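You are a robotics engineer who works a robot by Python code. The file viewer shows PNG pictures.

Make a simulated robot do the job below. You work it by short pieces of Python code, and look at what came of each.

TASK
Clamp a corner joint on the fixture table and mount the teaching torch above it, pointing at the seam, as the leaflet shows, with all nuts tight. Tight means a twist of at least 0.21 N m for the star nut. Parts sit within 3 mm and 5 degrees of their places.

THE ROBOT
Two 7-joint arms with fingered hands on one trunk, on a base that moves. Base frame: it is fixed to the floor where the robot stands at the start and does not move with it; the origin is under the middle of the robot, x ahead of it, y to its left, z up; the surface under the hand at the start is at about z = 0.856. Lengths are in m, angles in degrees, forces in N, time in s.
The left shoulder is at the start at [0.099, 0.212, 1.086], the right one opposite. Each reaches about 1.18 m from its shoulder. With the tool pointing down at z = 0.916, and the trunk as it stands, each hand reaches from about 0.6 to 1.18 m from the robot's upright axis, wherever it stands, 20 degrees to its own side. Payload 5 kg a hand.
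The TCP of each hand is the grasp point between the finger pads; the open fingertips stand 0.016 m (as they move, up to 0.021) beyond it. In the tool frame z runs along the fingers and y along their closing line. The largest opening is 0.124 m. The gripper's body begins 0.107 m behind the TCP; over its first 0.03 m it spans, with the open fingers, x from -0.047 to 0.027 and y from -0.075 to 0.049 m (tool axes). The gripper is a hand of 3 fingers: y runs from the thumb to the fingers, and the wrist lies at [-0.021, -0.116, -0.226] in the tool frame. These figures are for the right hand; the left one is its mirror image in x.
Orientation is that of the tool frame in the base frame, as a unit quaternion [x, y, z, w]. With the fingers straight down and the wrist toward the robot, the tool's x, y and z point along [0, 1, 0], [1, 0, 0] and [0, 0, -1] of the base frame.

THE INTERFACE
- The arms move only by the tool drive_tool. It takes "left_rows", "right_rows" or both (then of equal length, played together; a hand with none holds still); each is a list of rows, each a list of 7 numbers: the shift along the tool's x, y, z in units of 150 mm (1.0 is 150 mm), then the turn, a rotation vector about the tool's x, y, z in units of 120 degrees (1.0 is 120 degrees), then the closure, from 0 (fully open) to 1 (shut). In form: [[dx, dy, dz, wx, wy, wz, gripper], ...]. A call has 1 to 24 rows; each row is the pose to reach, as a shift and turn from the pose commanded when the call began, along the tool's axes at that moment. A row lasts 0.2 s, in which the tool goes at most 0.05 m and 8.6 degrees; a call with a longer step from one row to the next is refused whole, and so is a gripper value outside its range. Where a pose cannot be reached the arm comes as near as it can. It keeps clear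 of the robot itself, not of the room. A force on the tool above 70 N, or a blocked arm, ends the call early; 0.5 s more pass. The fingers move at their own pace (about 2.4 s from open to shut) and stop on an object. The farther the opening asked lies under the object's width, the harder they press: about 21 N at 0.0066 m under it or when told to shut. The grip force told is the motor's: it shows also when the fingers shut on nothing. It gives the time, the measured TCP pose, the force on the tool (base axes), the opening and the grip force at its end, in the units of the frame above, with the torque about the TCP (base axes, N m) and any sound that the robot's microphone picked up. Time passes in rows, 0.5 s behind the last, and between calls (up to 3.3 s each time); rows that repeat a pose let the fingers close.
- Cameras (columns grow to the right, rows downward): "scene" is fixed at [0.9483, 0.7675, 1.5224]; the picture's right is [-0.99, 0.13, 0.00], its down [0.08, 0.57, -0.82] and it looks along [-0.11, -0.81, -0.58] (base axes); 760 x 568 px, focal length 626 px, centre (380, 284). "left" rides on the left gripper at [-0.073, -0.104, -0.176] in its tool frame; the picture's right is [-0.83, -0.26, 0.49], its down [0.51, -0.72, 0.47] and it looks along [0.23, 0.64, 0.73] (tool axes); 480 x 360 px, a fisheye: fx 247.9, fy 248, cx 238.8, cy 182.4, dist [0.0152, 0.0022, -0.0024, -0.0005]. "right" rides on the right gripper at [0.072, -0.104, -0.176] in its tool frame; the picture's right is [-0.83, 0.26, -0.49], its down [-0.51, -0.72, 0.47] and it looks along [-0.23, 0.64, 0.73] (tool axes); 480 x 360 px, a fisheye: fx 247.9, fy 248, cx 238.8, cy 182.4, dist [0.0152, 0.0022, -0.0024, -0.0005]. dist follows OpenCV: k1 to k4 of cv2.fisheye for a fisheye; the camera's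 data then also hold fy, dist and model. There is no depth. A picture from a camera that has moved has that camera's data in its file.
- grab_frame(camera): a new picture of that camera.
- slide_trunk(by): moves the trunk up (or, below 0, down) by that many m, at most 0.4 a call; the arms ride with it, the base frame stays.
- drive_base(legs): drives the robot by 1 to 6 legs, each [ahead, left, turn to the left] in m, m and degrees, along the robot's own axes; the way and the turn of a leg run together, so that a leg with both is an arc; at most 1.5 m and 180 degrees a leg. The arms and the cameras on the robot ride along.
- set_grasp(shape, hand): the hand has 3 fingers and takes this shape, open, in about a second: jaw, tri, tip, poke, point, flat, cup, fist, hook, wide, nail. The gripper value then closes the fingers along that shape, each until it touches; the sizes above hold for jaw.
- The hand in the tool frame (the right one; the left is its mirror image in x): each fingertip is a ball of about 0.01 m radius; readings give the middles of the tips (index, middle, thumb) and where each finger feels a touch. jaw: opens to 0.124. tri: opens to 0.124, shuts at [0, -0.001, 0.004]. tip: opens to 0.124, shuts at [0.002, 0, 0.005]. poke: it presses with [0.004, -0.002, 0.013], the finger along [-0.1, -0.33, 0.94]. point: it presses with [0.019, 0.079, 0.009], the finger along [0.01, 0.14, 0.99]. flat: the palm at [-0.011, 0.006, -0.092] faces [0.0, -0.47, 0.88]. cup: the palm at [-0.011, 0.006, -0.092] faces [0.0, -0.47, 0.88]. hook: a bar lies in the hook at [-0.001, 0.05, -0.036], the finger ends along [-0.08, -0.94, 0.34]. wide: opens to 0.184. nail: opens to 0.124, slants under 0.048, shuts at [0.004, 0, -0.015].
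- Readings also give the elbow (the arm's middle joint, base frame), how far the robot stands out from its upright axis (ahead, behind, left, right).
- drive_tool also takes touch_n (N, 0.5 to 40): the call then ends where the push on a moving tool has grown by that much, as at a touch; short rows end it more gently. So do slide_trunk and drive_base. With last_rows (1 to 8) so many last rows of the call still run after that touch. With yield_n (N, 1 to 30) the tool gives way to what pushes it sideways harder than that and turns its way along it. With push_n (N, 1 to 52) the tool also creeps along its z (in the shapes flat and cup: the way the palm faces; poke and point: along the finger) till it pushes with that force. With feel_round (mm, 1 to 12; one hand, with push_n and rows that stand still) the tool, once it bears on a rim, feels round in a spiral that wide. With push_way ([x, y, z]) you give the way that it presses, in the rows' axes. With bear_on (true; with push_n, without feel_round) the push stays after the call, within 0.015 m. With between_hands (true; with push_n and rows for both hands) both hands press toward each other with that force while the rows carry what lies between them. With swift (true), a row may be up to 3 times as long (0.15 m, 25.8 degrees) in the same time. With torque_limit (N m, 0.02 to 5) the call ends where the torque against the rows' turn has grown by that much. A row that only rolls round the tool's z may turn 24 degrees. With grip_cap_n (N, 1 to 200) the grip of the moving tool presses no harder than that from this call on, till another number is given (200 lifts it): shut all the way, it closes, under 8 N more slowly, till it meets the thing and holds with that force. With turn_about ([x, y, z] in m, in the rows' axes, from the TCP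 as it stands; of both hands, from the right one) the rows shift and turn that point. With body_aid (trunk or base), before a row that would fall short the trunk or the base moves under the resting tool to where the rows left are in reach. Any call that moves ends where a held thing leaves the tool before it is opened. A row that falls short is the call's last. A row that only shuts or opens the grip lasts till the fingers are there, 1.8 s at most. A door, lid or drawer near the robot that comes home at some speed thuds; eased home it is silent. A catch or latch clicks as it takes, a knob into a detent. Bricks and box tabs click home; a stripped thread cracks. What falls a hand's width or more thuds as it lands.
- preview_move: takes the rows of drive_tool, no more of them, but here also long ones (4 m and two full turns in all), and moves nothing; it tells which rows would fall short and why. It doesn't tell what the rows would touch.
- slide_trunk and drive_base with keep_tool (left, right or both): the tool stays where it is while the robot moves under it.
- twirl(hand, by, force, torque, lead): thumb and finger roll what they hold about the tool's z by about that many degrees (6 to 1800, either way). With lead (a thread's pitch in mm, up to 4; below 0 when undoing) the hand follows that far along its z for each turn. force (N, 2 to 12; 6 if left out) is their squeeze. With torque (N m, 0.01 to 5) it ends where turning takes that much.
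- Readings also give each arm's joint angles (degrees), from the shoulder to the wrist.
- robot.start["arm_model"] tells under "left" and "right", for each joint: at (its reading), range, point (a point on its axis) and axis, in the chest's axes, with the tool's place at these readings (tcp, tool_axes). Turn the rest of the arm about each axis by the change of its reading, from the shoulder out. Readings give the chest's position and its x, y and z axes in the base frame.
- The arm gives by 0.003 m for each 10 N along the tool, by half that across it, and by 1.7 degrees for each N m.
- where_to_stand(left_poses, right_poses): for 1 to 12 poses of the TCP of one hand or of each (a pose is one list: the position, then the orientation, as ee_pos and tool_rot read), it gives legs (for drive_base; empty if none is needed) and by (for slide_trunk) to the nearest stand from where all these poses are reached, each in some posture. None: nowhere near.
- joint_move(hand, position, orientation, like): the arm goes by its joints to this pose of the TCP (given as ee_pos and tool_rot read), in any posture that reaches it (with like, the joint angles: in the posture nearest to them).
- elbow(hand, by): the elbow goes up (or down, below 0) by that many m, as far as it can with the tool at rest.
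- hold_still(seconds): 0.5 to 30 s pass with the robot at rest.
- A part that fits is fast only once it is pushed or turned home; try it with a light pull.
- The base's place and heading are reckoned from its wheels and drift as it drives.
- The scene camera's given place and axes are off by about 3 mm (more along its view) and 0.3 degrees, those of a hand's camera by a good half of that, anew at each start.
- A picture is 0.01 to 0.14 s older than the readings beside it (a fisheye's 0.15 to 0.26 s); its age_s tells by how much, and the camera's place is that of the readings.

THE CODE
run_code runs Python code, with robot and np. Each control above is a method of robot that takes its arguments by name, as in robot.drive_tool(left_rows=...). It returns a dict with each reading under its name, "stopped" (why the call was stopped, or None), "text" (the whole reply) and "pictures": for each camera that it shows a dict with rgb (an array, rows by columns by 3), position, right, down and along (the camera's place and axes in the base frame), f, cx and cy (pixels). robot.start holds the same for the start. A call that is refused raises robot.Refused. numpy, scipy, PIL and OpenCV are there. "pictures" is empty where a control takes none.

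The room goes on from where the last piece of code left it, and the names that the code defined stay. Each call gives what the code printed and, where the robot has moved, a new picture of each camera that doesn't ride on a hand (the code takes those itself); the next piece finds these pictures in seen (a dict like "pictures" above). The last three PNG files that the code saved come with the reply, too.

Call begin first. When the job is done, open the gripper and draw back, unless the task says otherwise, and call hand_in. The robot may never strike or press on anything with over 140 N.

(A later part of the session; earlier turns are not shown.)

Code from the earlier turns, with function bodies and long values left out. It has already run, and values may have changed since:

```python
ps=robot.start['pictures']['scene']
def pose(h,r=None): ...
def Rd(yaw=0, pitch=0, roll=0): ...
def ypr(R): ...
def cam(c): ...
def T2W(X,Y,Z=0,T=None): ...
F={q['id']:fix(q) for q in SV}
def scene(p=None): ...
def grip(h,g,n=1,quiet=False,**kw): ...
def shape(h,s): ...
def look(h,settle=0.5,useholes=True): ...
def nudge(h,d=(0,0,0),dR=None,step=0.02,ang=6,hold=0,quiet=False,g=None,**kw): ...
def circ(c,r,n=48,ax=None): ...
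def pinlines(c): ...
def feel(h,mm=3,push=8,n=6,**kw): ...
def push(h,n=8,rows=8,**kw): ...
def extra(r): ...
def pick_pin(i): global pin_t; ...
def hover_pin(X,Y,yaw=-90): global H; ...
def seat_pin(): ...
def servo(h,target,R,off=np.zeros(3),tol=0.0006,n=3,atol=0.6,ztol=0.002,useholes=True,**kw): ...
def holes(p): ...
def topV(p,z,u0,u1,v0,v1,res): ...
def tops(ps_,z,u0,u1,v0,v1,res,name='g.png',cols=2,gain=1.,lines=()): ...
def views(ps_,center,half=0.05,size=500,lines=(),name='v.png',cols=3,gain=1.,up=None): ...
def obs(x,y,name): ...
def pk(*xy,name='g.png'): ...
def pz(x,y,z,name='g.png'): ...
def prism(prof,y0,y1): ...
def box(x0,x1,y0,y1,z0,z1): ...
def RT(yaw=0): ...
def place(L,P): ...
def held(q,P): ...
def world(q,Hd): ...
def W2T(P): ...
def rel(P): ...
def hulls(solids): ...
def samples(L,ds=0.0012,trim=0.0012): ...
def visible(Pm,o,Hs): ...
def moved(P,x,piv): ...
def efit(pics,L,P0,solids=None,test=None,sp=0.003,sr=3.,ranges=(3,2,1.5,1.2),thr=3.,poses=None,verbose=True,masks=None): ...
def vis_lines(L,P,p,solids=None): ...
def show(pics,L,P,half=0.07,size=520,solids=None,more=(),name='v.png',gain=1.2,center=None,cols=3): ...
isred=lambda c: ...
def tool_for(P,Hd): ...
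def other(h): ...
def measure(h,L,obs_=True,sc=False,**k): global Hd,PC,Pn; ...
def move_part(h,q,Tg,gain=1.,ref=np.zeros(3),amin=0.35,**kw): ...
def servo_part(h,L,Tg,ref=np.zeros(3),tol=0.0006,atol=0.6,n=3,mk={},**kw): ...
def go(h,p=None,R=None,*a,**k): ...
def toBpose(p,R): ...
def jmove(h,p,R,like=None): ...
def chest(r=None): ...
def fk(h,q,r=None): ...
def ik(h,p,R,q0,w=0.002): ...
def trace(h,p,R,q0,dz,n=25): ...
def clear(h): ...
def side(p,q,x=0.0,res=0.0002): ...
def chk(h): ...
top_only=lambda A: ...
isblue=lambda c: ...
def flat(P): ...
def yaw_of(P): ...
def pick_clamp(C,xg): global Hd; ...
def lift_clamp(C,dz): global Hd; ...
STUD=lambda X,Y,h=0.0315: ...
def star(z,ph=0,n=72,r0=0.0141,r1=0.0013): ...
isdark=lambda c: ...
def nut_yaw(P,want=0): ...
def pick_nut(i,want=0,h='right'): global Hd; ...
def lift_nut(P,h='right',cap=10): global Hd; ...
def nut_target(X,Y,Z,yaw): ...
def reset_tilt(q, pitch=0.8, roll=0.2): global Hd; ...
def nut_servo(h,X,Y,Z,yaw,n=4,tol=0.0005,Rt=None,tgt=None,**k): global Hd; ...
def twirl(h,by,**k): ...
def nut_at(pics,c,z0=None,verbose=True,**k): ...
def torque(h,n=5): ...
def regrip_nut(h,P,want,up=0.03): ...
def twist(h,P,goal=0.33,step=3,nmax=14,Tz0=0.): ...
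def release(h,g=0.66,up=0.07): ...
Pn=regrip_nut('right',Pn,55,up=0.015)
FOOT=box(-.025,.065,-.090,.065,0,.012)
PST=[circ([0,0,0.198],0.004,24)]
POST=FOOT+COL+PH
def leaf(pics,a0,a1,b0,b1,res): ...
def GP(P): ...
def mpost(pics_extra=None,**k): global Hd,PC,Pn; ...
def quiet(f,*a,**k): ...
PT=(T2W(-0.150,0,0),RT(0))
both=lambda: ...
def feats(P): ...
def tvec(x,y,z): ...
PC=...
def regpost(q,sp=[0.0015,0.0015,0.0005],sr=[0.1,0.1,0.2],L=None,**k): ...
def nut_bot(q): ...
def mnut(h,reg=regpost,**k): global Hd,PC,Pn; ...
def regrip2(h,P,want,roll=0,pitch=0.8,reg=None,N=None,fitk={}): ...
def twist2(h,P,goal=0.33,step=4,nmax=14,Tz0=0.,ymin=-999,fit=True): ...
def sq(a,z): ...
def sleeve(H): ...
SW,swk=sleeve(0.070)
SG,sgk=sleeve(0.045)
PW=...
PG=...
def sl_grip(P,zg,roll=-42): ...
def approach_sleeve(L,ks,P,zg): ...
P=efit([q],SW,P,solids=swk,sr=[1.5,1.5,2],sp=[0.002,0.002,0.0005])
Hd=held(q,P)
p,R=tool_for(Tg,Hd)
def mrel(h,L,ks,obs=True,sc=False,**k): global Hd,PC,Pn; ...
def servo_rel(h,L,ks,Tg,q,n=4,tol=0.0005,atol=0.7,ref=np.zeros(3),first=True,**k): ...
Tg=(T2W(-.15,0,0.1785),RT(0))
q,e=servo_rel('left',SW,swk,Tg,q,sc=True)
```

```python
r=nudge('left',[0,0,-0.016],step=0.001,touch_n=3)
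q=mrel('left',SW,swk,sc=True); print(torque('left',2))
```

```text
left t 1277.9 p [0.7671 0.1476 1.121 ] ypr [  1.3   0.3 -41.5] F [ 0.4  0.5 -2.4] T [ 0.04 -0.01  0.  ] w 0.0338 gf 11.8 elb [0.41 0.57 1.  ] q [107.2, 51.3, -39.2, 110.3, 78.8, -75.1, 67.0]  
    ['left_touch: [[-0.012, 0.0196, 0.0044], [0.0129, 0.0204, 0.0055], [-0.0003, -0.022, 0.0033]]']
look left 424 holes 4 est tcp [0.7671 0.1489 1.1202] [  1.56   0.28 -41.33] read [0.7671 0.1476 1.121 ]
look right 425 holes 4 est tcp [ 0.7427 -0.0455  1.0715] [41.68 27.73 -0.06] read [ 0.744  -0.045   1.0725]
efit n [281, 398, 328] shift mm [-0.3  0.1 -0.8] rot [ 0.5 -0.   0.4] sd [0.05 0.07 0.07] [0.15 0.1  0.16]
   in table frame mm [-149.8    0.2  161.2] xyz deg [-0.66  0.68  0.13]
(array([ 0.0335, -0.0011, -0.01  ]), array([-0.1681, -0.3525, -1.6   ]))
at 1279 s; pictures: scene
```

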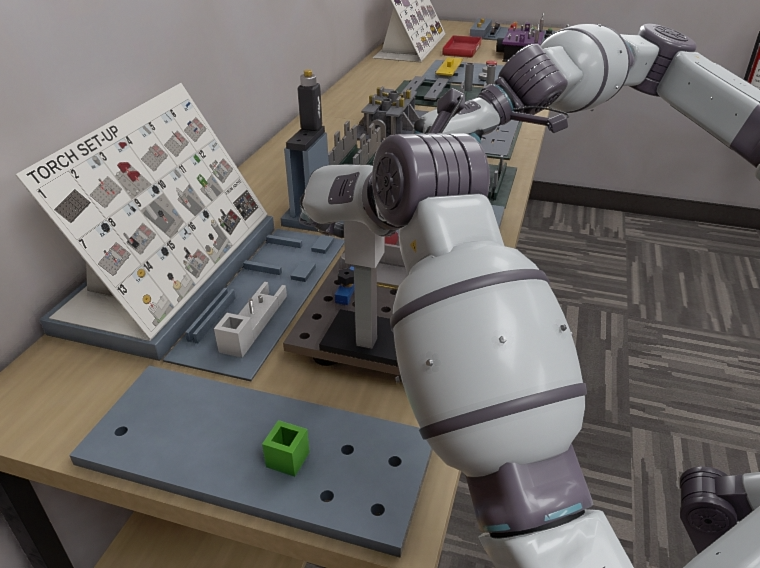

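```python
def slide_down(h,dz,xy,R,stage=0.05,tn=5,step=0.004):
    z0=pose(h)[0][2]; zt=z0-dz
    while pose(h)[0][2]>zt+0.0015:
        z=max(zt,pose(h)[0][2]-stage)
        r=go(h,[xy[0],xy[1],z],R,step=step,touch_n=tn)
        if r['stopped']: break
    clear(h); return r
Rk=pose('left')[1]
r=slide_down('left',0.140,(0.7666,0.1485),Rk)
q=mrel('left',SW,swk,sc=True); print(torque('left',2))
show(PC,SW,Pn,solids=swk,half=0.12,size=600,more=[place(POST+PST,PT)],center=T2W(-.15,0,0.1))
```

```text
left t 1282.4 p [0.7681 0.1481 1.0715] ypr [  1.5   0.3 -41.5] F [-1.3  0.1 -1.3] T [-0.    0.03  0.01] w 0.0338 gf 12.2 elb [0.39 0.58 0.98] q [101.8, 52.9, -39.2, 112.4, 76.7, -71.1, 66.4]  
    ['left_touch: [[-0.0115, 0.0202, 0.0042], [0.0131, 0.0197, 0.0048], [-0.0002, -0.0221, 0.0037]]']
left t 1285.4 p [0.7668 0.1499 1.0207] ypr [  1.5   0.8 -41.4] F [ 3.1 -0.8 -0.1] T [-0.03  0.01  0.05] w 0.0335 gf 11.8 elb [0.37 0.59 0.96] q [97.0, 54.9, -40.3, 114.6, 74.0, -66.3, 66.2]  
    ['left_touch: [[-0.0123, 0.021, 0.0048], [0.0133, 0.0213, 0.0055], [0.0002, -0.0211, 0.0039]]']
left t 1287.7 p [0.7669 0.1489 0.9821] ypr [  1.1   0.2 -41.4] F [ 2.   1.2 -0.6] T [-0.03 -0.03  0.07] w 0.0335 gf 12.1 elb [0.36 0.59 0.95] q [93.2, 55.3, -40.7, 115.0, 72.4, -63.4, 65.4]  
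    ['left_touch: [[-0.0123, 0.021, 0.0053], [0.0135, 0.0205, 0.0056], [0.0007, -0.0213, 0.0034]]']
    left elbow [0.36 0.59 0.95] wrist [0.65 0.31 1.14] lowest over bench 0.965
look left 426 holes 3 est tcp [0.7666 0.1495 0.9812] [  1.31   0.09 -41.43] read [0.7669 0.1488 0.9819]
look right 427 holes 2 est tcp [ 0.7442 -0.0446  1.071 ] [41.8  27.72 -0.18] read [ 0.7438 -0.0444  1.0707]
efit n [202, 362, 365] shift mm [0.  0.5 0.4] rot [-0.5 -0.2  0.2] sd [0.07 0.09 0.1 ] [0.18 0.13 0.23]
   in table frame mm [-149.6   -0.2   21.8] xyz deg [-0.51  0.07 -0.14]
(array([ 0.0171, -0.0252,  0.03  ]), array([ 2.2523,  2.5219, -1.05  ]))
at 1289 s; pictures: scene, v.png
```

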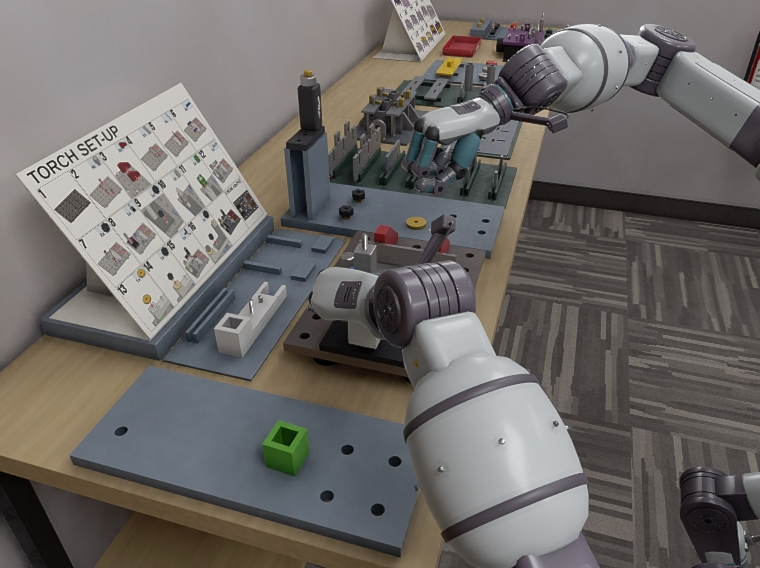

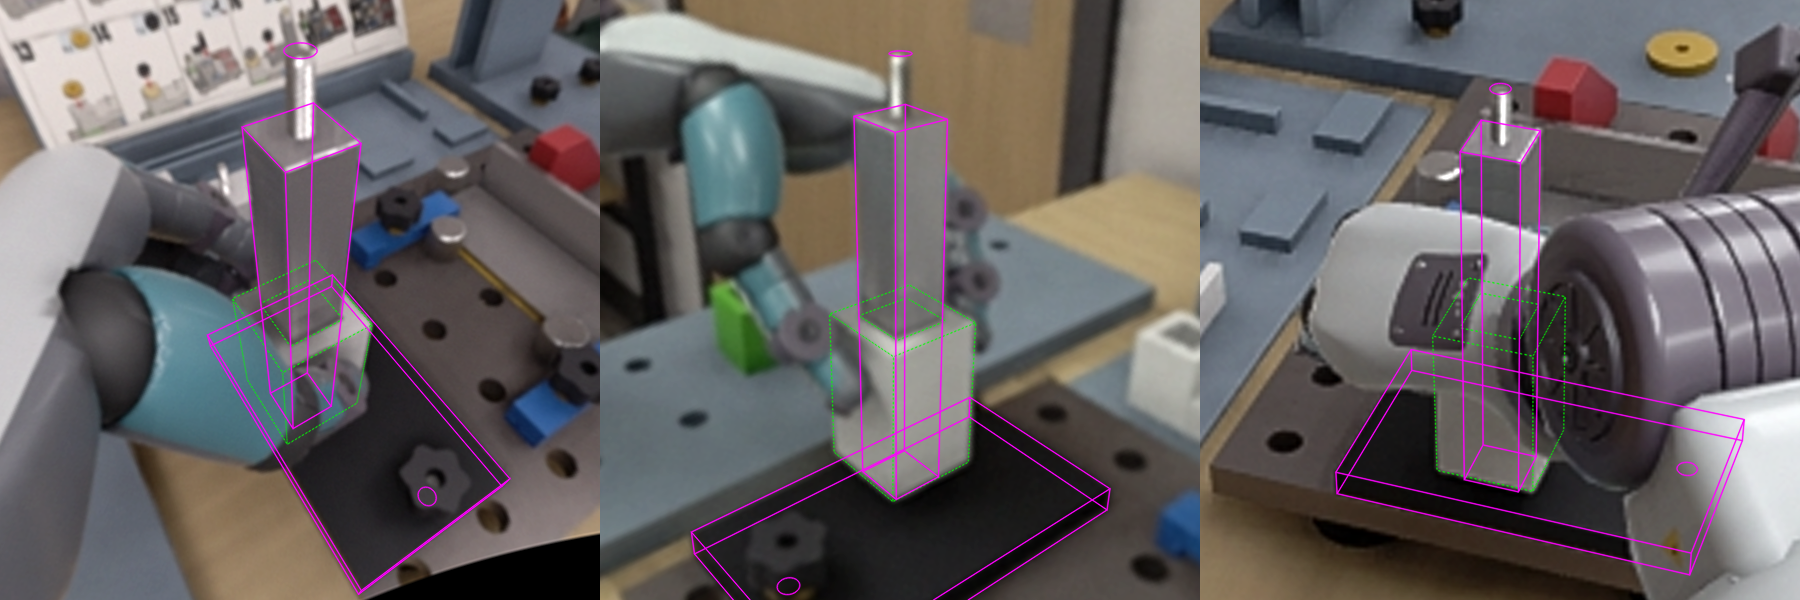

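```python
r=nudge('left',[0.0005,0.0005,-0.014],step=0.001,touch_n=4)
q=mrel('left',SW,swk,sc=True); print(torque('left',2))
if W2T(Pn[0])[2]<0.014:
    grip('left',0.48,3,quiet=True)
    nudge('left',[0,0.085,0.05],step=0.012,touch_n=4,quiet=True)
    nudge('left',[0.03,0.06,0.02],step=0.02,quiet=True)
    q=regpost(look('left')); PC=[q,regpost(look('right',0)),scene()]
    SW2=efit(PC[:2],SW,(T2W(-.15,0,0.012),RT(0)),solids=swk,sr=1,sp=0.002); rel(SW2)
    P,q=approach_sleeve(SG,sgk,PG,0.025)
```

```text
left t 1292.2 p [0.766  0.1486 0.9726] ypr [  1.2   0.1 -41.5] F [ 1.5  1.5 -2.7] T [-0.    0.01  0.01] w 0.0336 gf 12.3 elb [0.36 0.59 0.94] q [92.2, 55.4, -40.7, 115.1, 72.0, -62.6, 65.1] STOP: stopped in row 12 (left hand): the force on the tool changed by as much as was asked; the commanded pose now lies on the row's line, as far along as the tool got
    ['left_touch: [[-0.0118, 0.0214, 0.0045], [0.0133, 0.0219, 0.0059], [0.0001, -0.0204, 0.0044]]']
look left 428 holes 2 est tcp [0.7655 0.1485 0.9723] [  1.12   0.17 -41.61] read [0.7659 0.1484 0.9725]
look right 429 holes 2 est tcp [ 0.7439 -0.0446  1.0713] [41.8  27.72 -0.19] read [ 0.7432 -0.0445  1.0712]
efit n [183, 367, 349] shift mm [ 0.3  0.  -0.3] rot [0.1 0.  0.4] sd [0.07 0.09 0.1 ] [0.17 0.12 0.23]
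   in table frame mm [-149.8   -0.1   12.1] xyz deg [-0.45  0.11  0.14]
(array([0.0094, 0.0154, 0.055 ]), array([ 0.8695,  2.6564, -1.45  ]))
look left 430 holes 4 est tcp [0.7952 0.2927 1.041 ] [  1.14   0.17 -41.47] read [0.7946 0.2923 1.0422]
look right 431 holes 3 est tcp [ 0.7427 -0.0453  1.0712] [41.63 27.77 -0.08] read [ 0.743  -0.045   1.0713]
efit n [388, 402] shift mm [ 0.2 -0.3 -0.2] rot [-0.4 -0.5 -0.2] sd [0.07 0.1  0.11] [0.17 0.17 0.21]
   in table frame mm [-149.5    0.5   11.8] xyz deg [ 0.49 -0.41 -0.21]
left t 1303.1 p [0.8081 0.3516 0.9953] ypr [ -3.4   0.5 -42.1] F [ 0.1 -0.9 -0.4] T [-0.04 -0.02  0.02] w 0.0649 gf 0.2 elb [0.31 0.63 0.97] q [89.8, 62.9, -31.5, 94.5, 96.5, -65.6, 31.4]  
    left elbow [0.31 0.63 0.97] wrist [0.7  0.53 1.15] lowest over bench 0.981
look left 432 holes 2 est tcp [0.8078 0.3519 0.9966] [ -3.25   0.49 -41.98] read [0.8083 0.3521 0.9958]
   [0.8068 0.3446 0.869 ] -2.57 e [-0.0009 -0.0043 -0.0592]
look left 433 holes 2 est tcp [0.8084 0.3454 0.9372] [ -2.69   0.51 -42.01] read [0.8086 0.3448 0.9364]
   [0.8066 0.3444 0.8689] -3.03 e [-0.0017  0.002  -0.0399]
look left 434 holes 2 est tcp [0.8069 0.347  0.8973] [ -2.67   0.49 -41.99] read [0.8073 0.3468 0.8976]
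   [0.8075 0.3449 0.8688] -3.28 e [ 0.0007  0.0009 -0.0001]
look left 435 holes 2 est tcp [0.8069 0.347  0.8974] [ -2.67   0.49 -41.99] read [0.8072 0.3468 0.8977]
err [ 0.001   0.0008 -0.0004]
    left elbow [0.29 0.63 0.94] wrist [0.7  0.52 1.05] lowest over bench 0.936
at 1310 s; pictures: scene, v.png
```

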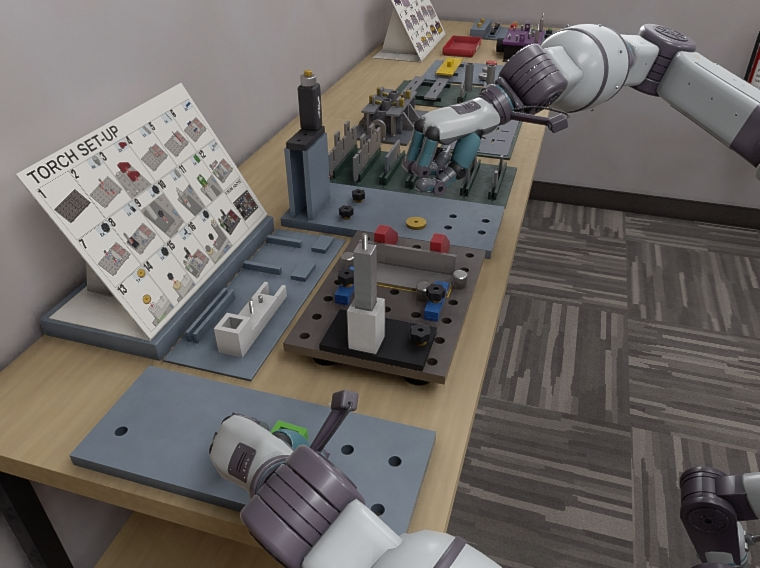

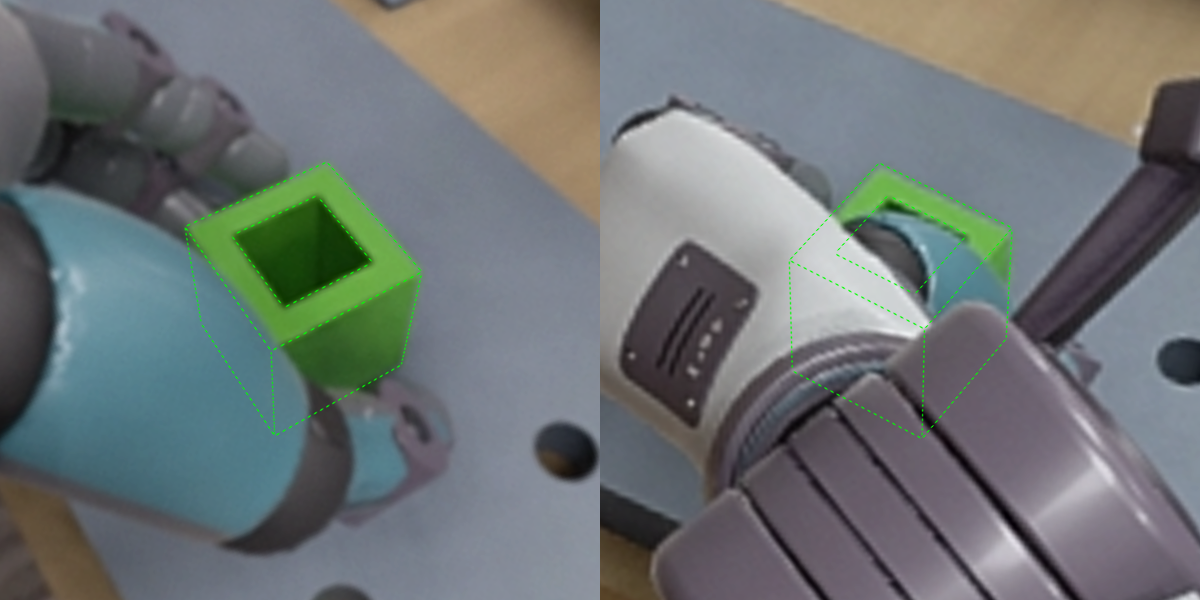

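```python
grip('left',0.62,2,quiet=True,grip_cap_n=12); grip('left',1.0,4,grip_cap_n=12)
q=look('left'); P=efit([q],SG,P,solids=sgk,sr=[1.5,1.5,2],sp=[0.002,0.002,0.0005]); rel(P); Hd=held(q,P); print(Hd[0])
nudge('left',[0,0,0.02],step=0.003,quiet=True); chk('left')
nudge('left',[0,0,0.235],step=0.025,quiet=True); chk('left')
Tg=(T2W(-.15,0,0.212),RT(0)); p,R=tool_for(Tg,Hd); print(p,ypr(R))
go('left',p,R,step=0.025); chk('left')
q=mrel('left',SG,sgk)
Tg=(T2W(-.15,0,0.1785),RT(0))
q,e=servo_rel('left',SG,sgk,Tg,q,sc=True)
show(PC,SG,Pn,solids=sgk,half=0.07,size=600,more=[place(POST+PST,PT)],center=T2W(-.15,0,0.19))
```

```text
left t 1313.0 p [0.8074 0.3468 0.8974] ypr [ -2.6   0.5 -42. ] F [ 0.2 -0.   0.1] T [-0.04  0.01 -0.03] w 0.0384 gf 11.8 elb [0.28 0.63 0.94] q [80.4, 63.6, -32.4, 95.8, 95.5, -56.7, 27.8]  
   tips [[-0.0118, 0.0271, 0.0055], [0.0125, 0.0289, 0.0039], [-0.0002, -0.0299, 0.0029]] ['left_touch: [[-0.0125, 0.02, 0.0044], [0.0122, 0.0203, 0.0046], [-0.0001, -0.0211, 0.0026]]']
look left 436 holes 2 est tcp [0.8069 0.347  0.8971] [ -2.67   0.49 -42.  ] read [0.8073 0.3468 0.8974]
efit n [255] shift mm [-2.2  0.4 -0. ] rot [ 0.4 -0.  -0.7] sd [0.23 0.23 0.33] [0.4  0.24 0.3 ]
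   in table frame mm [-348.3   41.7  -35.3] xyz deg [ 0.37  0.7  -4.26]
[ 0.0178 -0.0016  0.0223]
   w 0.0384 [[-0.0118, 0.0199, 0.0049], [0.0123, 0.0208, 0.0042], [0.0003, -0.022, 0.0028]]
   w 0.0375 [[-0.0127, 0.0205, 0.0051], [0.0127, 0.0197, 0.0033], [-0.0001, -0.0223, 0.0026]]
[0.7668 0.1488 1.1444] [  1.5922   0.0993 -42.688 ]
left t 1319.9 p [0.7629 0.149  1.1403] ypr [  1.1   0.2 -42.6] F [-0.1  0.4 -1.3] T [-0.01 -0.03  0.  ] w 0.0374 gf 12.0 elb [0.41 0.57 1.02] q [109.1, 51.6, -38.8, 109.8, 80.9, -75.5, 67.4]  
    ['left_touch: [[-0.0113, 0.0199, 0.0047], [0.0114, 0.0193, 0.0037], [-0.0003, -0.0216, 0.0032]]']
   w 0.0374 [[-0.0113, 0.0199, 0.0047], [0.0114, 0.0193, 0.0037], [-0.0003, -0.0216, 0.0032]]
look left 437 holes 2 est tcp [0.7634 0.1499 1.141 ] [  1.15   0.3  -42.65] read [0.7636 0.1502 1.1413]
look right 438 holes 4 est tcp [ 0.7425 -0.0456  1.0711] [41.62 27.85  0.  ] read [ 0.7438 -0.0467  1.0708]
efit n [262, 306] shift mm [-0.1 -1.2 -0.5] rot [-2.4  0.2 -0.7] sd [0.1  0.09 0.08] [0.27 0.2  0.29]
   in table frame mm [-149.    -3.6  208.6] xyz deg [ 0.08 -2.24 -1.01]
   err [ -1.    3.6 -30.1] 2.46
look left 439 holes 3 est tcp [0.7638 0.1496 1.1113] [  2.54   0.24 -40.65] read [0.7646 0.1489 1.112 ]
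look right 440 holes 3 est tcp [ 0.7429 -0.0456  1.0708] [41.61 27.79  0.01] read [ 0.7436 -0.0464  1.0709]
efit n [250, 275, 240] shift mm [0.3 0.6 0.1] rot [1.4 0.3 0.6] sd [0.08 0.09 0.08] [0.24 0.17 0.25]
   in table frame mm [-150.6   -1.1  179. ] xyz deg [-0.43  1.08  0.87]
   err [ 0.6  1.1 -0.5] 1.45
look left 441 holes 5 est tcp [0.764  0.1508 1.1107] [  1.53   0.56 -41.71] read [0.7643 0.1503 1.1114]
look right 442 holes 3 est tcp [ 0.7431 -0.0455  1.0709] [41.67 27.8  -0.03] read [ 0.7437 -0.0464  1.0709]
efit n [256, 292, 256] shift mm [-0.5  0.5  0.5] rot [0.6 0.4 0.5] sd [0.07 0.09 0.08] [0.24 0.16 0.23]
   in table frame mm [-151.6   -2.1  178.5] xyz deg [-0.42  0.65  0.47]
   err [ 1.6  2.1 -0. ] 0.9
look left 443 holes 5 est tcp [0.7661 0.1492 1.1102] [  1.53   1.09 -42.07] read [0.7666 0.1482 1.1108]
look right 444 holes 3 est tcp [ 0.743  -0.0455  1.0708] [41.62 27.81  0.02] read [ 0.7438 -0.0465  1.0709]
efit n [267, 302, 275] shift mm [-0.9  0.6  0.9] rot [ 0.7  0.7 -0.2] sd [0.08 0.09 0.08] [0.24 0.16 0.23]
   in table frame mm [-151.4   -0.7  179.2] xyz deg [-0.63  0.96  0.32]
   err [ 1.4  0.7 -0.7] 1.2
look left 445 holes 4 est tcp [0.7672 0.1492 1.11  ] [  1.21   1.35 -42.82] read [0.7669 0.149  1.1098]
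look right 446 holes 3 est tcp [ 0.7432 -0.0455  1.071 ] [41.67 27.74  0.  ] read [ 0.7438 -0.0465  1.0709]
efit n [272, 334, 278] shift mm [ 0.3 -0.1 -0.1] rot [ 0.  -0.5  0.1] sd [0.06 0.08 0.07] [0.23 0.15 0.19]
   in table frame mm [-150.6    0.5  178.7] xyz deg [0.25 0.26 0.15]
   err [ 0.6 -0.5 -0.2] 0.39
at 1327 s; pictures: scene, v.png
```

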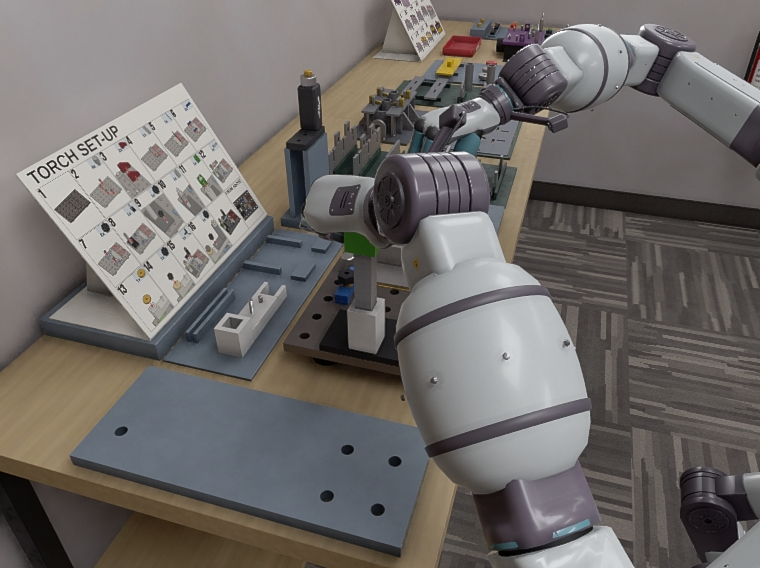

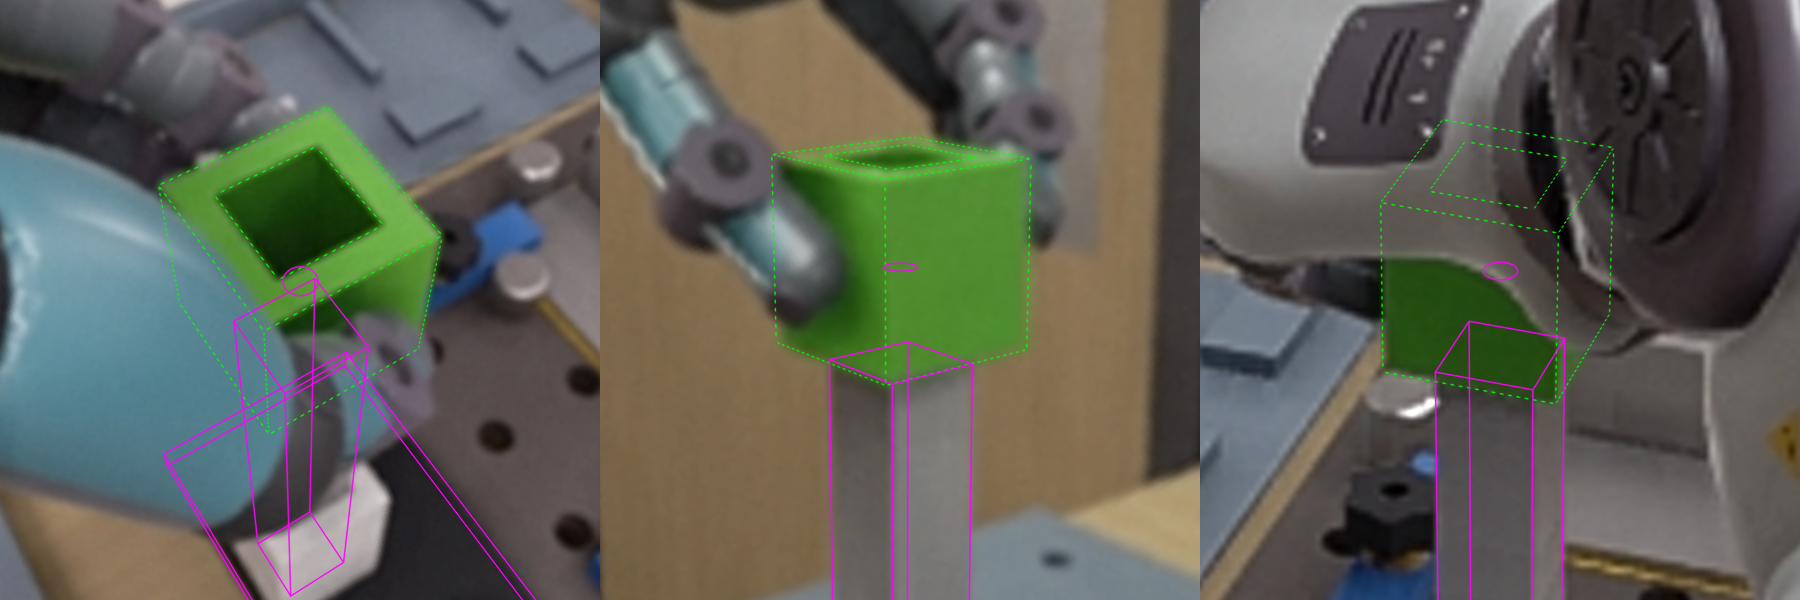

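```python
def setreg(ztop):
    global REG,rgk
    B=box(-.021,.021,-.021,.021,.012,ztop); C=box(-.012,.012,-.012,.012,ztop,.175)
    REG=FOOT+B+C; rgk=[FOOT,B,C]
def regpost(q,sp=[0.0015,0.0015,0.0005],sr=[0.1,0.1,0.2],**k):
    Pf=efit([q],REG,PT,solids=rgk,sr=sr,sp=sp,verbose=False,**k)
    dR=PT[1]*Pf[1].inv(); f=lambda x:PT[0]+dR.apply(x-Pf[0]); o=dict(q)
    o['position']=f(q['position'])
    for a in('right','down','along'): o[a]=dR.apply(q[a])
    if 'ep' in q: o['ep']=f(q['ep']); o['eR']=dR*q['eR']
    return o
setreg(0.082)
q=mrel('left',SG,sgk,sc=True)
q,e=servo_rel('left',SG,sgk,Tg,q,n=2,tol=0.0006,sc=True)
r=nudge('left',[0,0,-0.016],step=0.001,touch_n=3)
q=mrel('left',SG,sgk,sc=True); print(torque('left',2))
```

```text
look left 447 holes 4 est tcp [0.7672 0.1493 1.1101] [  1.23   1.35 -42.81] read [0.7669 0.149  1.1099]
look right 448 holes 3 est tcp [ 0.7429 -0.0454  1.071 ] [41.62 27.77 -0.01] read [ 0.7438 -0.0465  1.0709]
efit n [257, 330, 275] shift mm [-0.   0.1  0.2] rot [-0.  -0.3  0.2] sd [0.06 0.08 0.07] [0.22 0.15 0.2 ]
   in table frame mm [-151.     0.4  178.7] xyz deg [0.44 0.17 0.37]
   err [ 1.  -0.4 -0.2] 0.6
look left 449 holes 3 est tcp [0.7665 0.1497 1.1103] [  0.67   0.96 -42.97] read [0.7667 0.1489 1.1096]
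look right 450 holes 3 est tcp [ 0.7431 -0.0454  1.0709] [41.68 27.77 -0.04] read [ 0.7437 -0.0465  1.0709]
efit n [266, 321, 273] shift mm [ 0.1 -0.2 -0.2] rot [-0.2  0.1 -0.5] sd [0.06 0.08 0.07] [0.23 0.15 0.2 ]
   in table frame mm [-150.7   -0.1  178.5] xyz deg [-0.03 -0.08 -0.67]
   err [0.7 0.1 0. ] 0.68
look left 451 holes 4 est tcp [0.7665 0.148  1.1108] [  1.26   0.82 -42.93] read [0.7674 0.1472 1.1108]
look right 452 holes 3 est tcp [ 0.7431 -0.0455  1.0711] [41.62 27.76  0.05] read [ 0.7438 -0.0465  1.0709]
efit n [253, 319, 285] shift mm [-0.1  0.1  0.1] rot [0.1 0.1 0.4] sd [0.06 0.08 0.07] [0.23 0.15 0.19]
   in table frame mm [-149.5   -0.4  179.1] xyz deg [-0.28  0.04  0.41]
   err [-0.5  0.4 -0.6] 0.5
left t 1330.7 p [0.7668 0.1464 1.1086] ypr [  1.1   0.9 -42.8] F [ 0.7  0.8 -1.3] T [-0.01 -0.03  0.03] w 0.0385 gf 12.4 elb [0.4  0.58 1.  ] q [105.6, 52.7, -39.6, 111.4, 79.0, -71.7, 67.2] STOP: stopped in row 6 (left hand): the force on the tool changed by as much as was asked; the commanded pose now lies on the row's line, as far along as the tool got
    ['left_touch: [[-0.0113, 0.0203, 0.0054], [0.0135, 0.0201, 0.0042], [0.0009, -0.0214, 0.0025]]']
look left 453 holes 3 est tcp [0.7658 0.1478 1.1087] [  1.2    0.82 -42.86] read [0.7668 0.1464 1.1088]
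look right 454 holes 3 est tcp [ 0.743  -0.0455  1.0708] [41.63 27.8   0.02] read [ 0.7437 -0.0465  1.0709]
efit n [265, 321, 282] shift mm [-0.1  0.5 -0.6] rot [ 0.  -1.1 -1.5] sd [0.07 0.08 0.07] [0.22 0.15 0.21]
   in table frame mm [-149.2   -1.1  176.2] xyz deg [ 0.93  0.19 -1.16]
(array([0.0136, 0.0063, 0.005 ]), array([ 0.1926,  0.4188, -1.6   ]))
at 1332 s; pictures: scene
```

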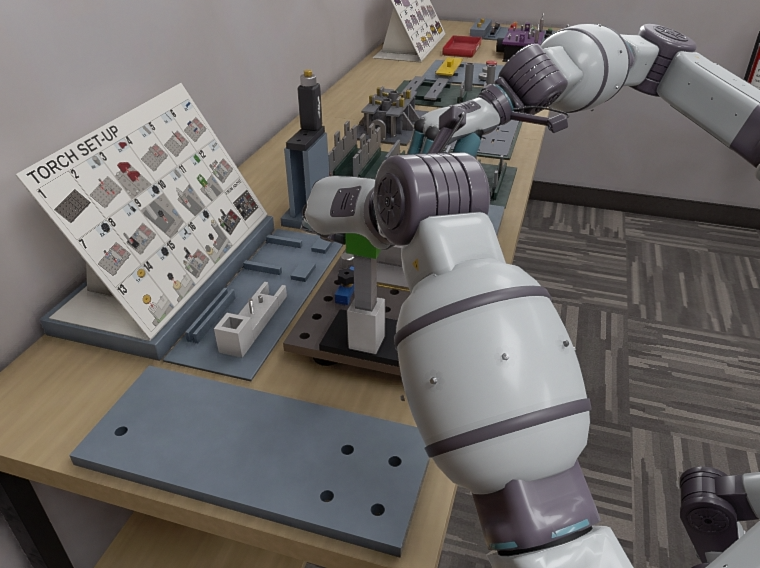

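```python
def insert_try(h,L,ks,Zh,depth,Zok,tries=4,tn=3,XY=(-.15,0),Rt=None,tol=0.0005,atol=0.8,**k):
    global q
    for t in range(tries):
        Tg=(T2W(XY[0],XY[1],Zh),RT(0) if Rt is None else Rt)
        q,e=servo_rel(h,L,ks,Tg,q,n=3,tol=tol,atol=atol,**k)
        r=nudge(h,[0,0,-depth],step=0.001,touch_n=tn)
        q=mrel(h,L,ks,**k)
        if W2T(Pn[0])[2]<Zok: return True
    return False
ok=insert_try('left',SG,sgk,0.1772,0.014,0.172,tries=2,sc=True); print(ok)
```

```text
err [-0.8  1.1  1. ] 1.5
look left 455 holes 4 est tcp [0.7673 0.1485 1.1089] [  2.5    0.07 -43.03] read [0.7672 0.1481 1.1097]
look right 456 holes 3 est tcp [ 0.7431 -0.0454  1.0708] [41.64 27.8   0.01] read [ 0.7437 -0.0465  1.0709]
efit n [255, 329, 273] shift mm [-0.2 -0.5  0.3] rot [-0.3  0.5  1.4] sd [0.06 0.08 0.07] [0.23 0.15 0.21]
   in table frame mm [-149.7   -0.2  177.1] xyz deg [-0.39 -0.38  1.52]
   err [-0.3  0.2  0.1] 1.62
look left 457 holes 2 est tcp [0.7676 0.1478 1.1083] [  1.1    0.64 -42.98] read [0.7679 0.1479 1.1084]
look right 458 holes 3 est tcp [ 0.743  -0.0455  1.0708] [41.64 27.8   0.02] read [ 0.7438 -0.0465  1.0709]
efit n [259, 321, 280] shift mm [ 0.1 -0.1 -0.1] rot [-0.  -0.2  0.1] sd [0.06 0.08 0.08] [0.23 0.15 0.2 ]
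   in table frame mm [-149.8    0.2  176.3] xyz deg [ 0.29 -0.27  0.25]
   err [-0.2 -0.2  0.9] 0.47
left t 1337.8 p [0.7664 0.1467 1.0962] ypr [  1.1   0.6 -42.8] F [ 1.2  0.3 -0.6] T [ 0.   -0.01 -0.03] w 0.0372 gf 11.3 elb [0.4  0.58 0.99] q [104.2, 53.0, -39.6, 111.7, 78.7, -70.9, 66.8]  
    ['left_touch: [[-0.0118, 0.0196, 0.0054], [0.0126, 0.0202, 0.0032], [0.001, -0.0217, 0.0036]]']
look left 459 holes 5 est tcp [0.7671 0.1483 1.0949] [  1.21   0.6  -42.84] read [0.7665 0.1467 1.0963]
look right 460 holes 3 est tcp [ 0.743  -0.0454  1.0708] [41.63 27.8   0.01] read [ 0.7437 -0.0464  1.0709]
efit n [252, 332, 286] shift mm [-0.2  0.3  0.6] rot [ 0.9 -0.2  0.2] sd [0.06 0.08 0.07] [0.22 0.15 0.2 ]
   in table frame mm [-150.8   -0.2  163.1] xyz deg [0.52 0.61 0.64]
True
at 1338 s; pictures: scene
```

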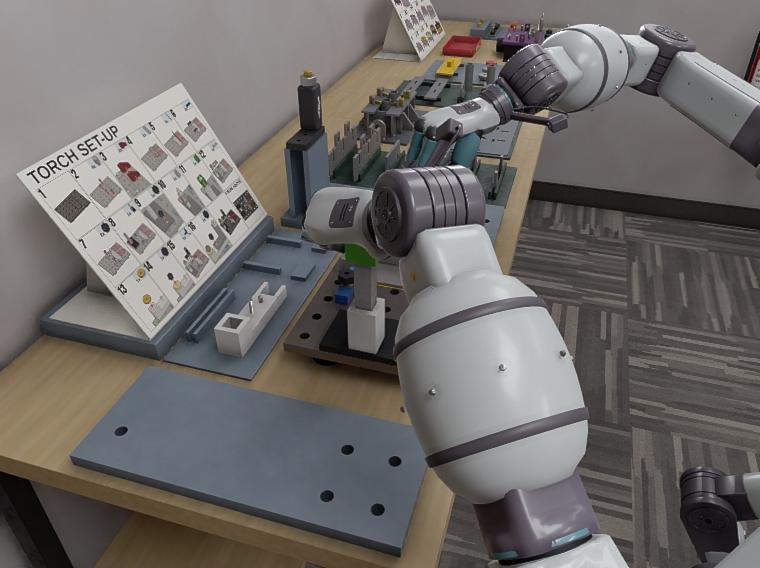

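```python
Rk=pose('left')[1]
r=slide_down('left',0.072,(0.7672,0.1473),Rk,stage=0.04)
r=nudge('left',[0,0,-0.013],step=0.001,touch_n=4)
q=mrel('left',SG,sgk,sc=True); print(torque('left',2))
if W2T(Pn[0])[2]<0.084:
    grip('left',0.48,3,quiet=True)
    nudge('left',[0,0.085,0.05],step=0.012,touch_n=4,quiet=True)
    nudge('left',[0.03,0.06,0.02],step=0.02,quiet=True)
    q=regpost(look('left')); PC=[q,regpost(look('right',0)),scene()]
    SG2=efit(PC[:2],SG,(T2W(-.15,0,0.082),RT(0)),solids=sgk,sr=1,sp=0.002); rel(SG2)
    setreg(0.127)
    shape('left','fist')
    go('left',[0.90,0.27,1.05],Rd(-25,5),step=0.03); clear('left'); a1=look('left')
    go('left',[0.97,0.22,1.03],Rd(-50,0),step=0.02,touch_n=5); clear('left'); a2=look('left')
    views([a1,a2,scene(),F[364]],[0.986,0.08,0.885],half=0.115,size=800,cols=2,gain=1.0)
```

```text
left t 1341.0 p [0.7673 0.1486 1.0553] ypr [  1.    0.7 -43. ] F [-1.7 -0.4  0.1] T [-0.   -0.01  0.03] w 0.0364 gf 11.9 elb [0.38 0.59 0.98] q [99.9, 54.1, -39.8, 113.1, 76.8, -67.6, 66.2]  
    ['left_touch: [[-0.0123, 0.0195, 0.0041], [0.0114, 0.0202, 0.0051], [0.0003, -0.0211, 0.0027]]']
left t 1343.1 p [0.7681 0.1468 1.0241] ypr [  1.    0.7 -43. ] F [-0.4  0.2 -1.9] T [0.03 0.   0.01] w 0.0364 gf 11.5 elb [0.37 0.59 0.96] q [97.4, 55.2, -40.9, 114.1, 75.4, -64.6, 66.1]  
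    ['left_touch: [[-0.012, 0.0203, 0.0047], [0.0111, 0.02, 0.0053], [-0.0003, -0.0221, 0.003]]']
    left elbow [0.37 0.59 0.97] wrist [0.65 0.31 1.17] lowest over bench 0.995
left t 1346.3 p [0.7674 0.1484 1.015 ] ypr [  1.    0.7 -43. ] F [-1.   2.4  0.2] T [-0.02 -0.01  0.02] w 0.0365 gf 12.2 elb [0.37 0.59 0.96] q [96.4, 55.3, -40.9, 114.4, 74.8, -63.8, 66.0] STOP: stopped in row 13 (left hand): the force on the tool changed by as much as was asked; the commanded pose now lies on the row's line, as far along as the tool got
    ['left_touch: [[-0.012, 0.0199, 0.005], [0.0111, 0.0201, 0.005], [0.0002, -0.022, 0.0027]]']
look left 461 holes 4 est tcp [0.7671 0.1488 1.0144] [  1.24   0.62 -42.97] read [0.7674 0.1484 1.015 ]
look right 462 holes 3 est tcp [ 0.7428 -0.0452  1.0711] [41.59 27.77 -0.01] read [ 0.7433 -0.0445  1.0705]
efit n [167, 305, 300] shift mm [-0.4  0.7  0.4] rot [1.2 0.8 0. ] sd [0.08 0.09 0.1 ] [0.26 0.19 0.25]
   in table frame mm [-150.9   -0.    82.1] xyz deg [-0.24  1.82  0.42]
(array([0.0091, 0.0042, 0.045 ]), array([-0.218 ,  1.5508,  0.25  ]))
look left 463 holes 3 est tcp [0.7985 0.2914 1.0825] [  1.08   0.42 -42.47] read [0.7992 0.2911 1.0832]
look right 464 holes 3 est tcp [ 0.7431 -0.0454  1.0709] [41.63 27.77 -0.05] read [ 0.7434 -0.0447  1.0704]
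efit n [313, 328] shift mm [ 0.2 -0.2  0. ] rot [-1.  -1.1 -0.3] sd [0.08 0.12 0.11] [0.26 0.23 0.23]
   in table frame mm [-149.3    0.6   82. ] xyz deg [ 1.05 -1.02 -0.27]
left t 1359.5 p [0.8992 0.2701 1.0509] ypr [-25.    4.9   0. ] F [-0.3 -0.1  0.4] T [ 0.03 -0.03 -0.03] w 0.0 gf 0.0 elb [0.45 0.53 1.04] q [115.5, 45.5, -49.6, 86.5, 72.0, -80.3, 8.6]  
    left elbow [0.46 0.53 1.04] wrist [0.79 0.34 1.27] lowest over bench 1.039
look left 465 holes 3 est tcp [0.8978 0.2688 1.0509] [-25.04   5.04  -0.04] read [0.899  0.2702 1.0509]
left t 1364.2 p [0.9715 0.2199 1.0289] ypr [-50.   -0.1   0.1] F [-0.4  0.5 -0.5] T [ 0.   -0.01 -0.02] w 0.0 gf 0.0 elb [0.53 0.43 1.06] q [120.4, 30.5, -50.3, 59.1, 81.7, -84.8, -26.0]  
    left elbow [0.53 0.43 1.06] wrist [0.91 0.32 1.25] lowest over bench 1.011
look left 466 holes 5 est tcp [0.9702 0.2189 1.028 ] [-50.    -0.04   0.02] read [0.9715 0.2199 1.0288]
at 1365 s; pictures: scene, v.png
```

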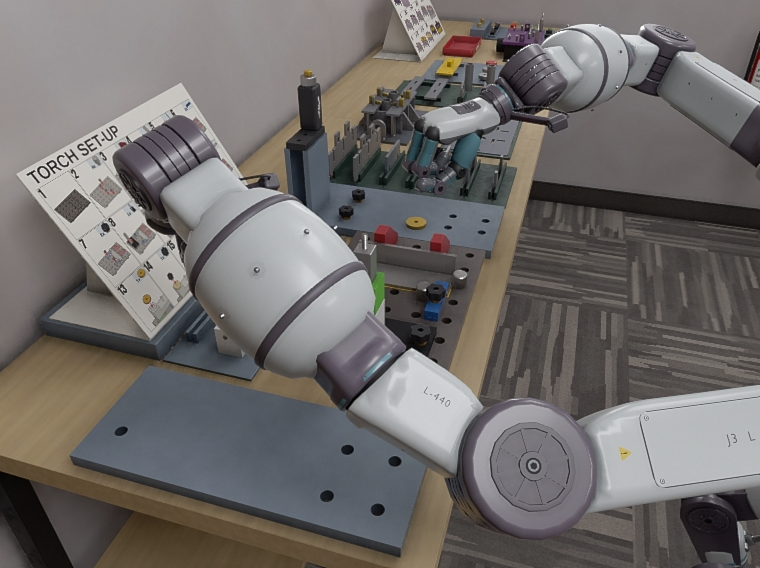

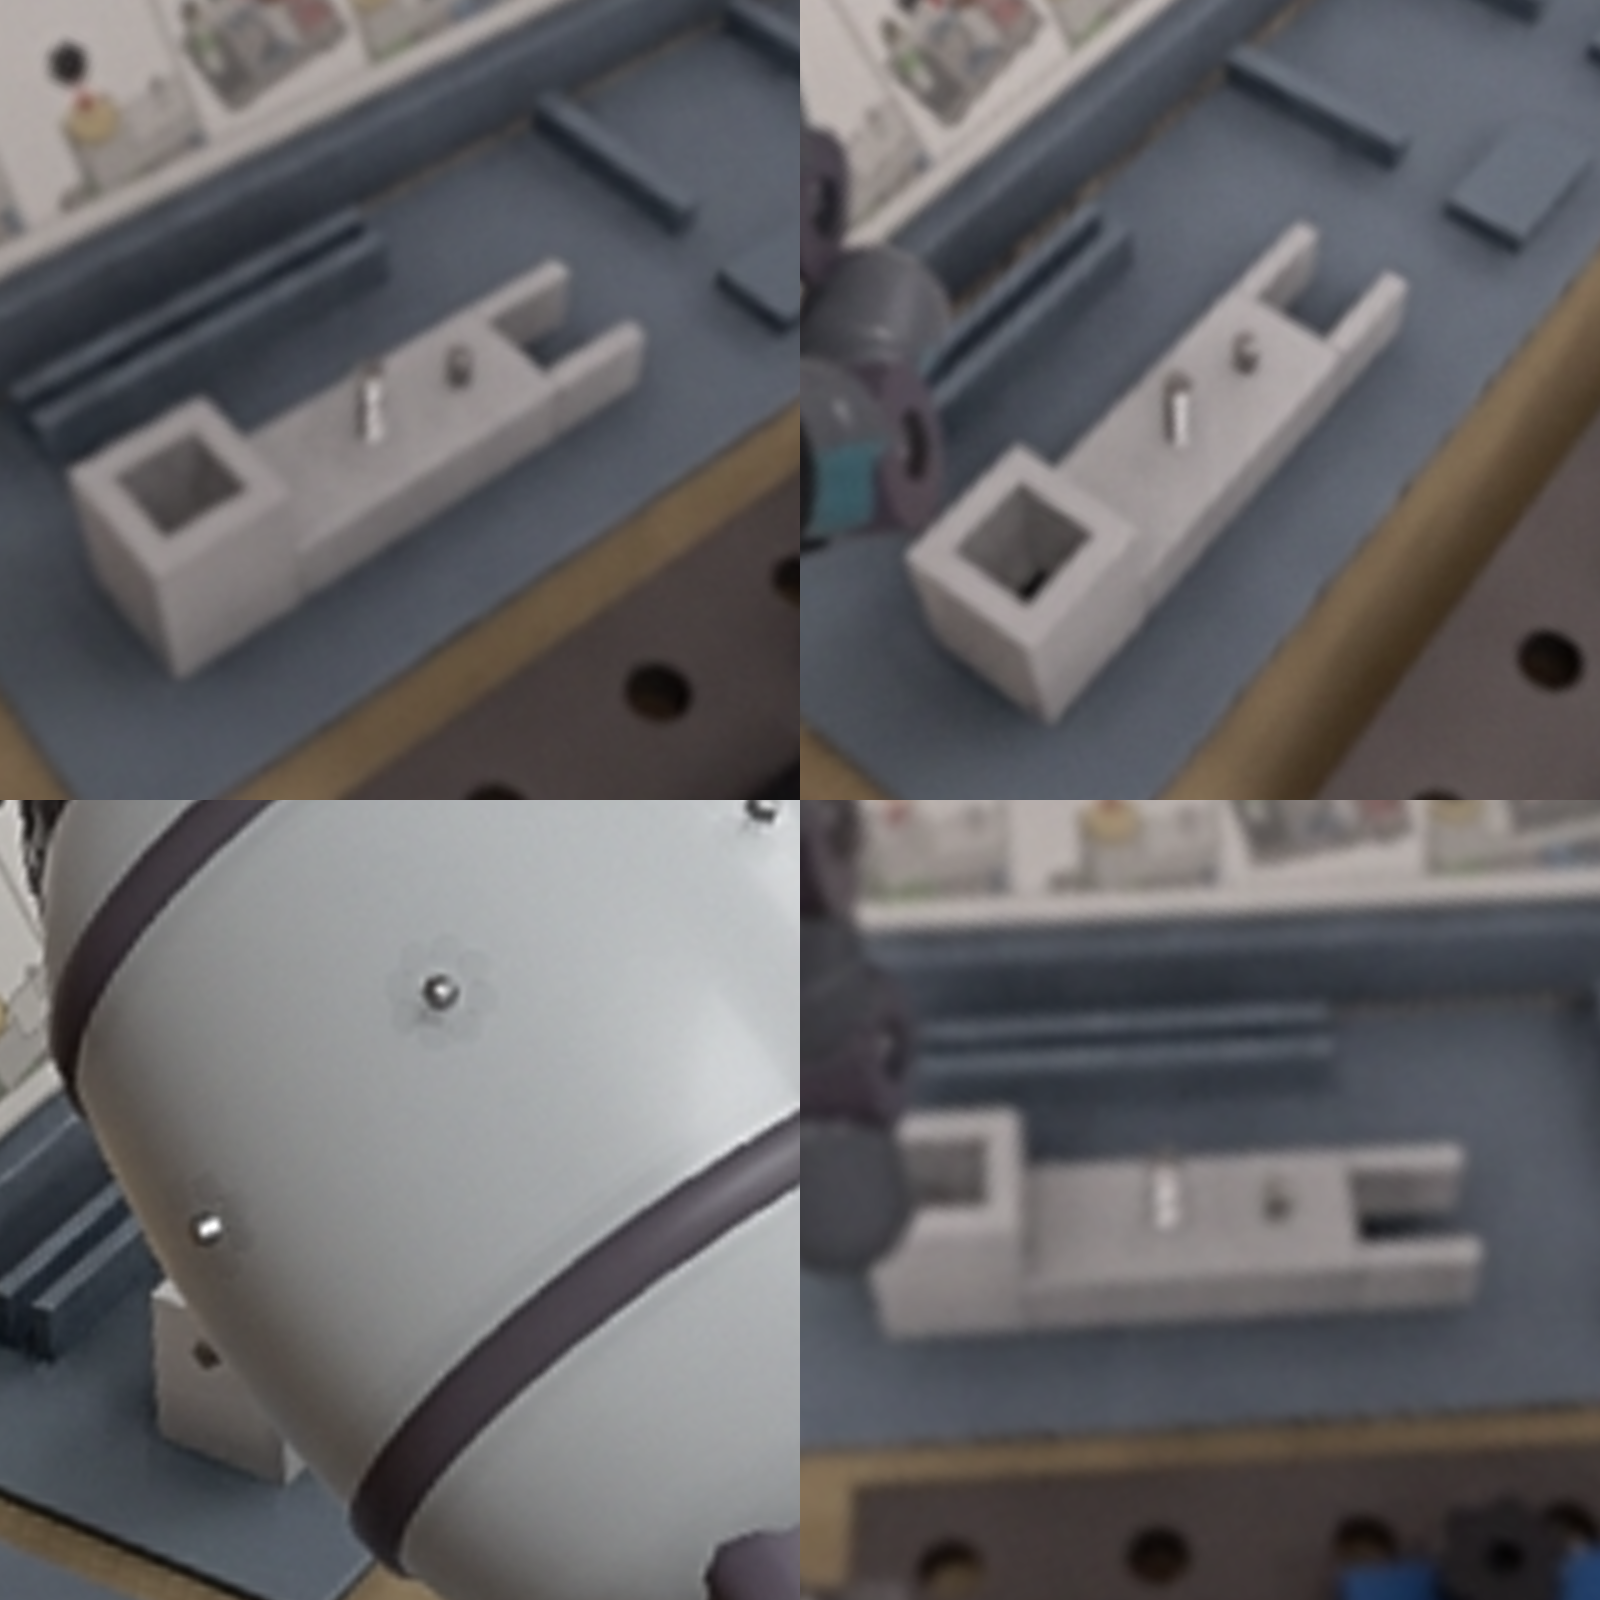

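```python
views([a1,a2,scene(ps),F[364]],[0.986,0.08,0.885],half=0.115,size=800,cols=2,gain=1.0)
print('socket top'); A1=pk((69,472),(904,556),name='v.png'); A2=pk((201,395),(1019,443),(1020,1109),name='v.png'); A3=pk((293,492),(1140,532),(1021,1226),name='v.png'); A4=pk((156,574),(1025,652),name='v.png')
print('socket bottom'); pk((179,678),(1047,724),(885,1338),name='v.png')
print('fork far end'); pk((559,258),(1305,222),(1463,1145),name='v.png')
print('fork near end'); pk((646,332),(1410,281),(1482,1256),name='v.png')
print('fork root far'); pk((487,321),(1254,298),(1348,1168),name='v.png')
print('fork root near'); pk((547,372),(1331,342),(1361,1239),name='v.png')
print('stud top'); pk((371,372),(1177,383),(1165,1159),name='v.png')
print('stud base'); pk((373,434),(1179,437),(1167,1219),name='v.png')
print('pin top'); pk((459,356),(1245,344),(1277,1190),name='v.png')
```

```text
socket top
[1.0067 0.1733 0.9038] miss mm [0.1, 0.1]
[1.0081 0.1306 0.9028] miss mm [0.8, 0.7, 0.4]
[0.9658 0.1305 0.903 ] miss mm [0.2, 0.9, 0.8]
[0.9654 0.1729 0.9038] miss mm [0.7, 0.7]
socket bottom
[0.9646 0.1728 0.8551] miss mm [0.4, 0.7, 0.9]
fork far end
[1.0058 0.0005 0.879 ] miss mm [0.2, 0.6, 0.3]
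fork near end
[0.9654 0.0009 0.8792] miss mm [0.3, 0.3, 0.2]
fork root far
[1.     0.0354 0.8778] miss mm [0.2, 0.2, 0.4]
fork root near
[0.9717 0.0353 0.8796] miss mm [0.5, 1.2, 1.5]
stud top
[0.9864 0.0898 0.904 ] miss mm [0.3, 0.1, 0.3]
stud base
[0.9862 0.0896 0.8765] miss mm [0.1, 0.2, 0.2]
pin top
[0.9866 0.0577 0.8878] miss mm [0.3, 0.2, 0.4]
at 1365 s; pictures: v.png
```

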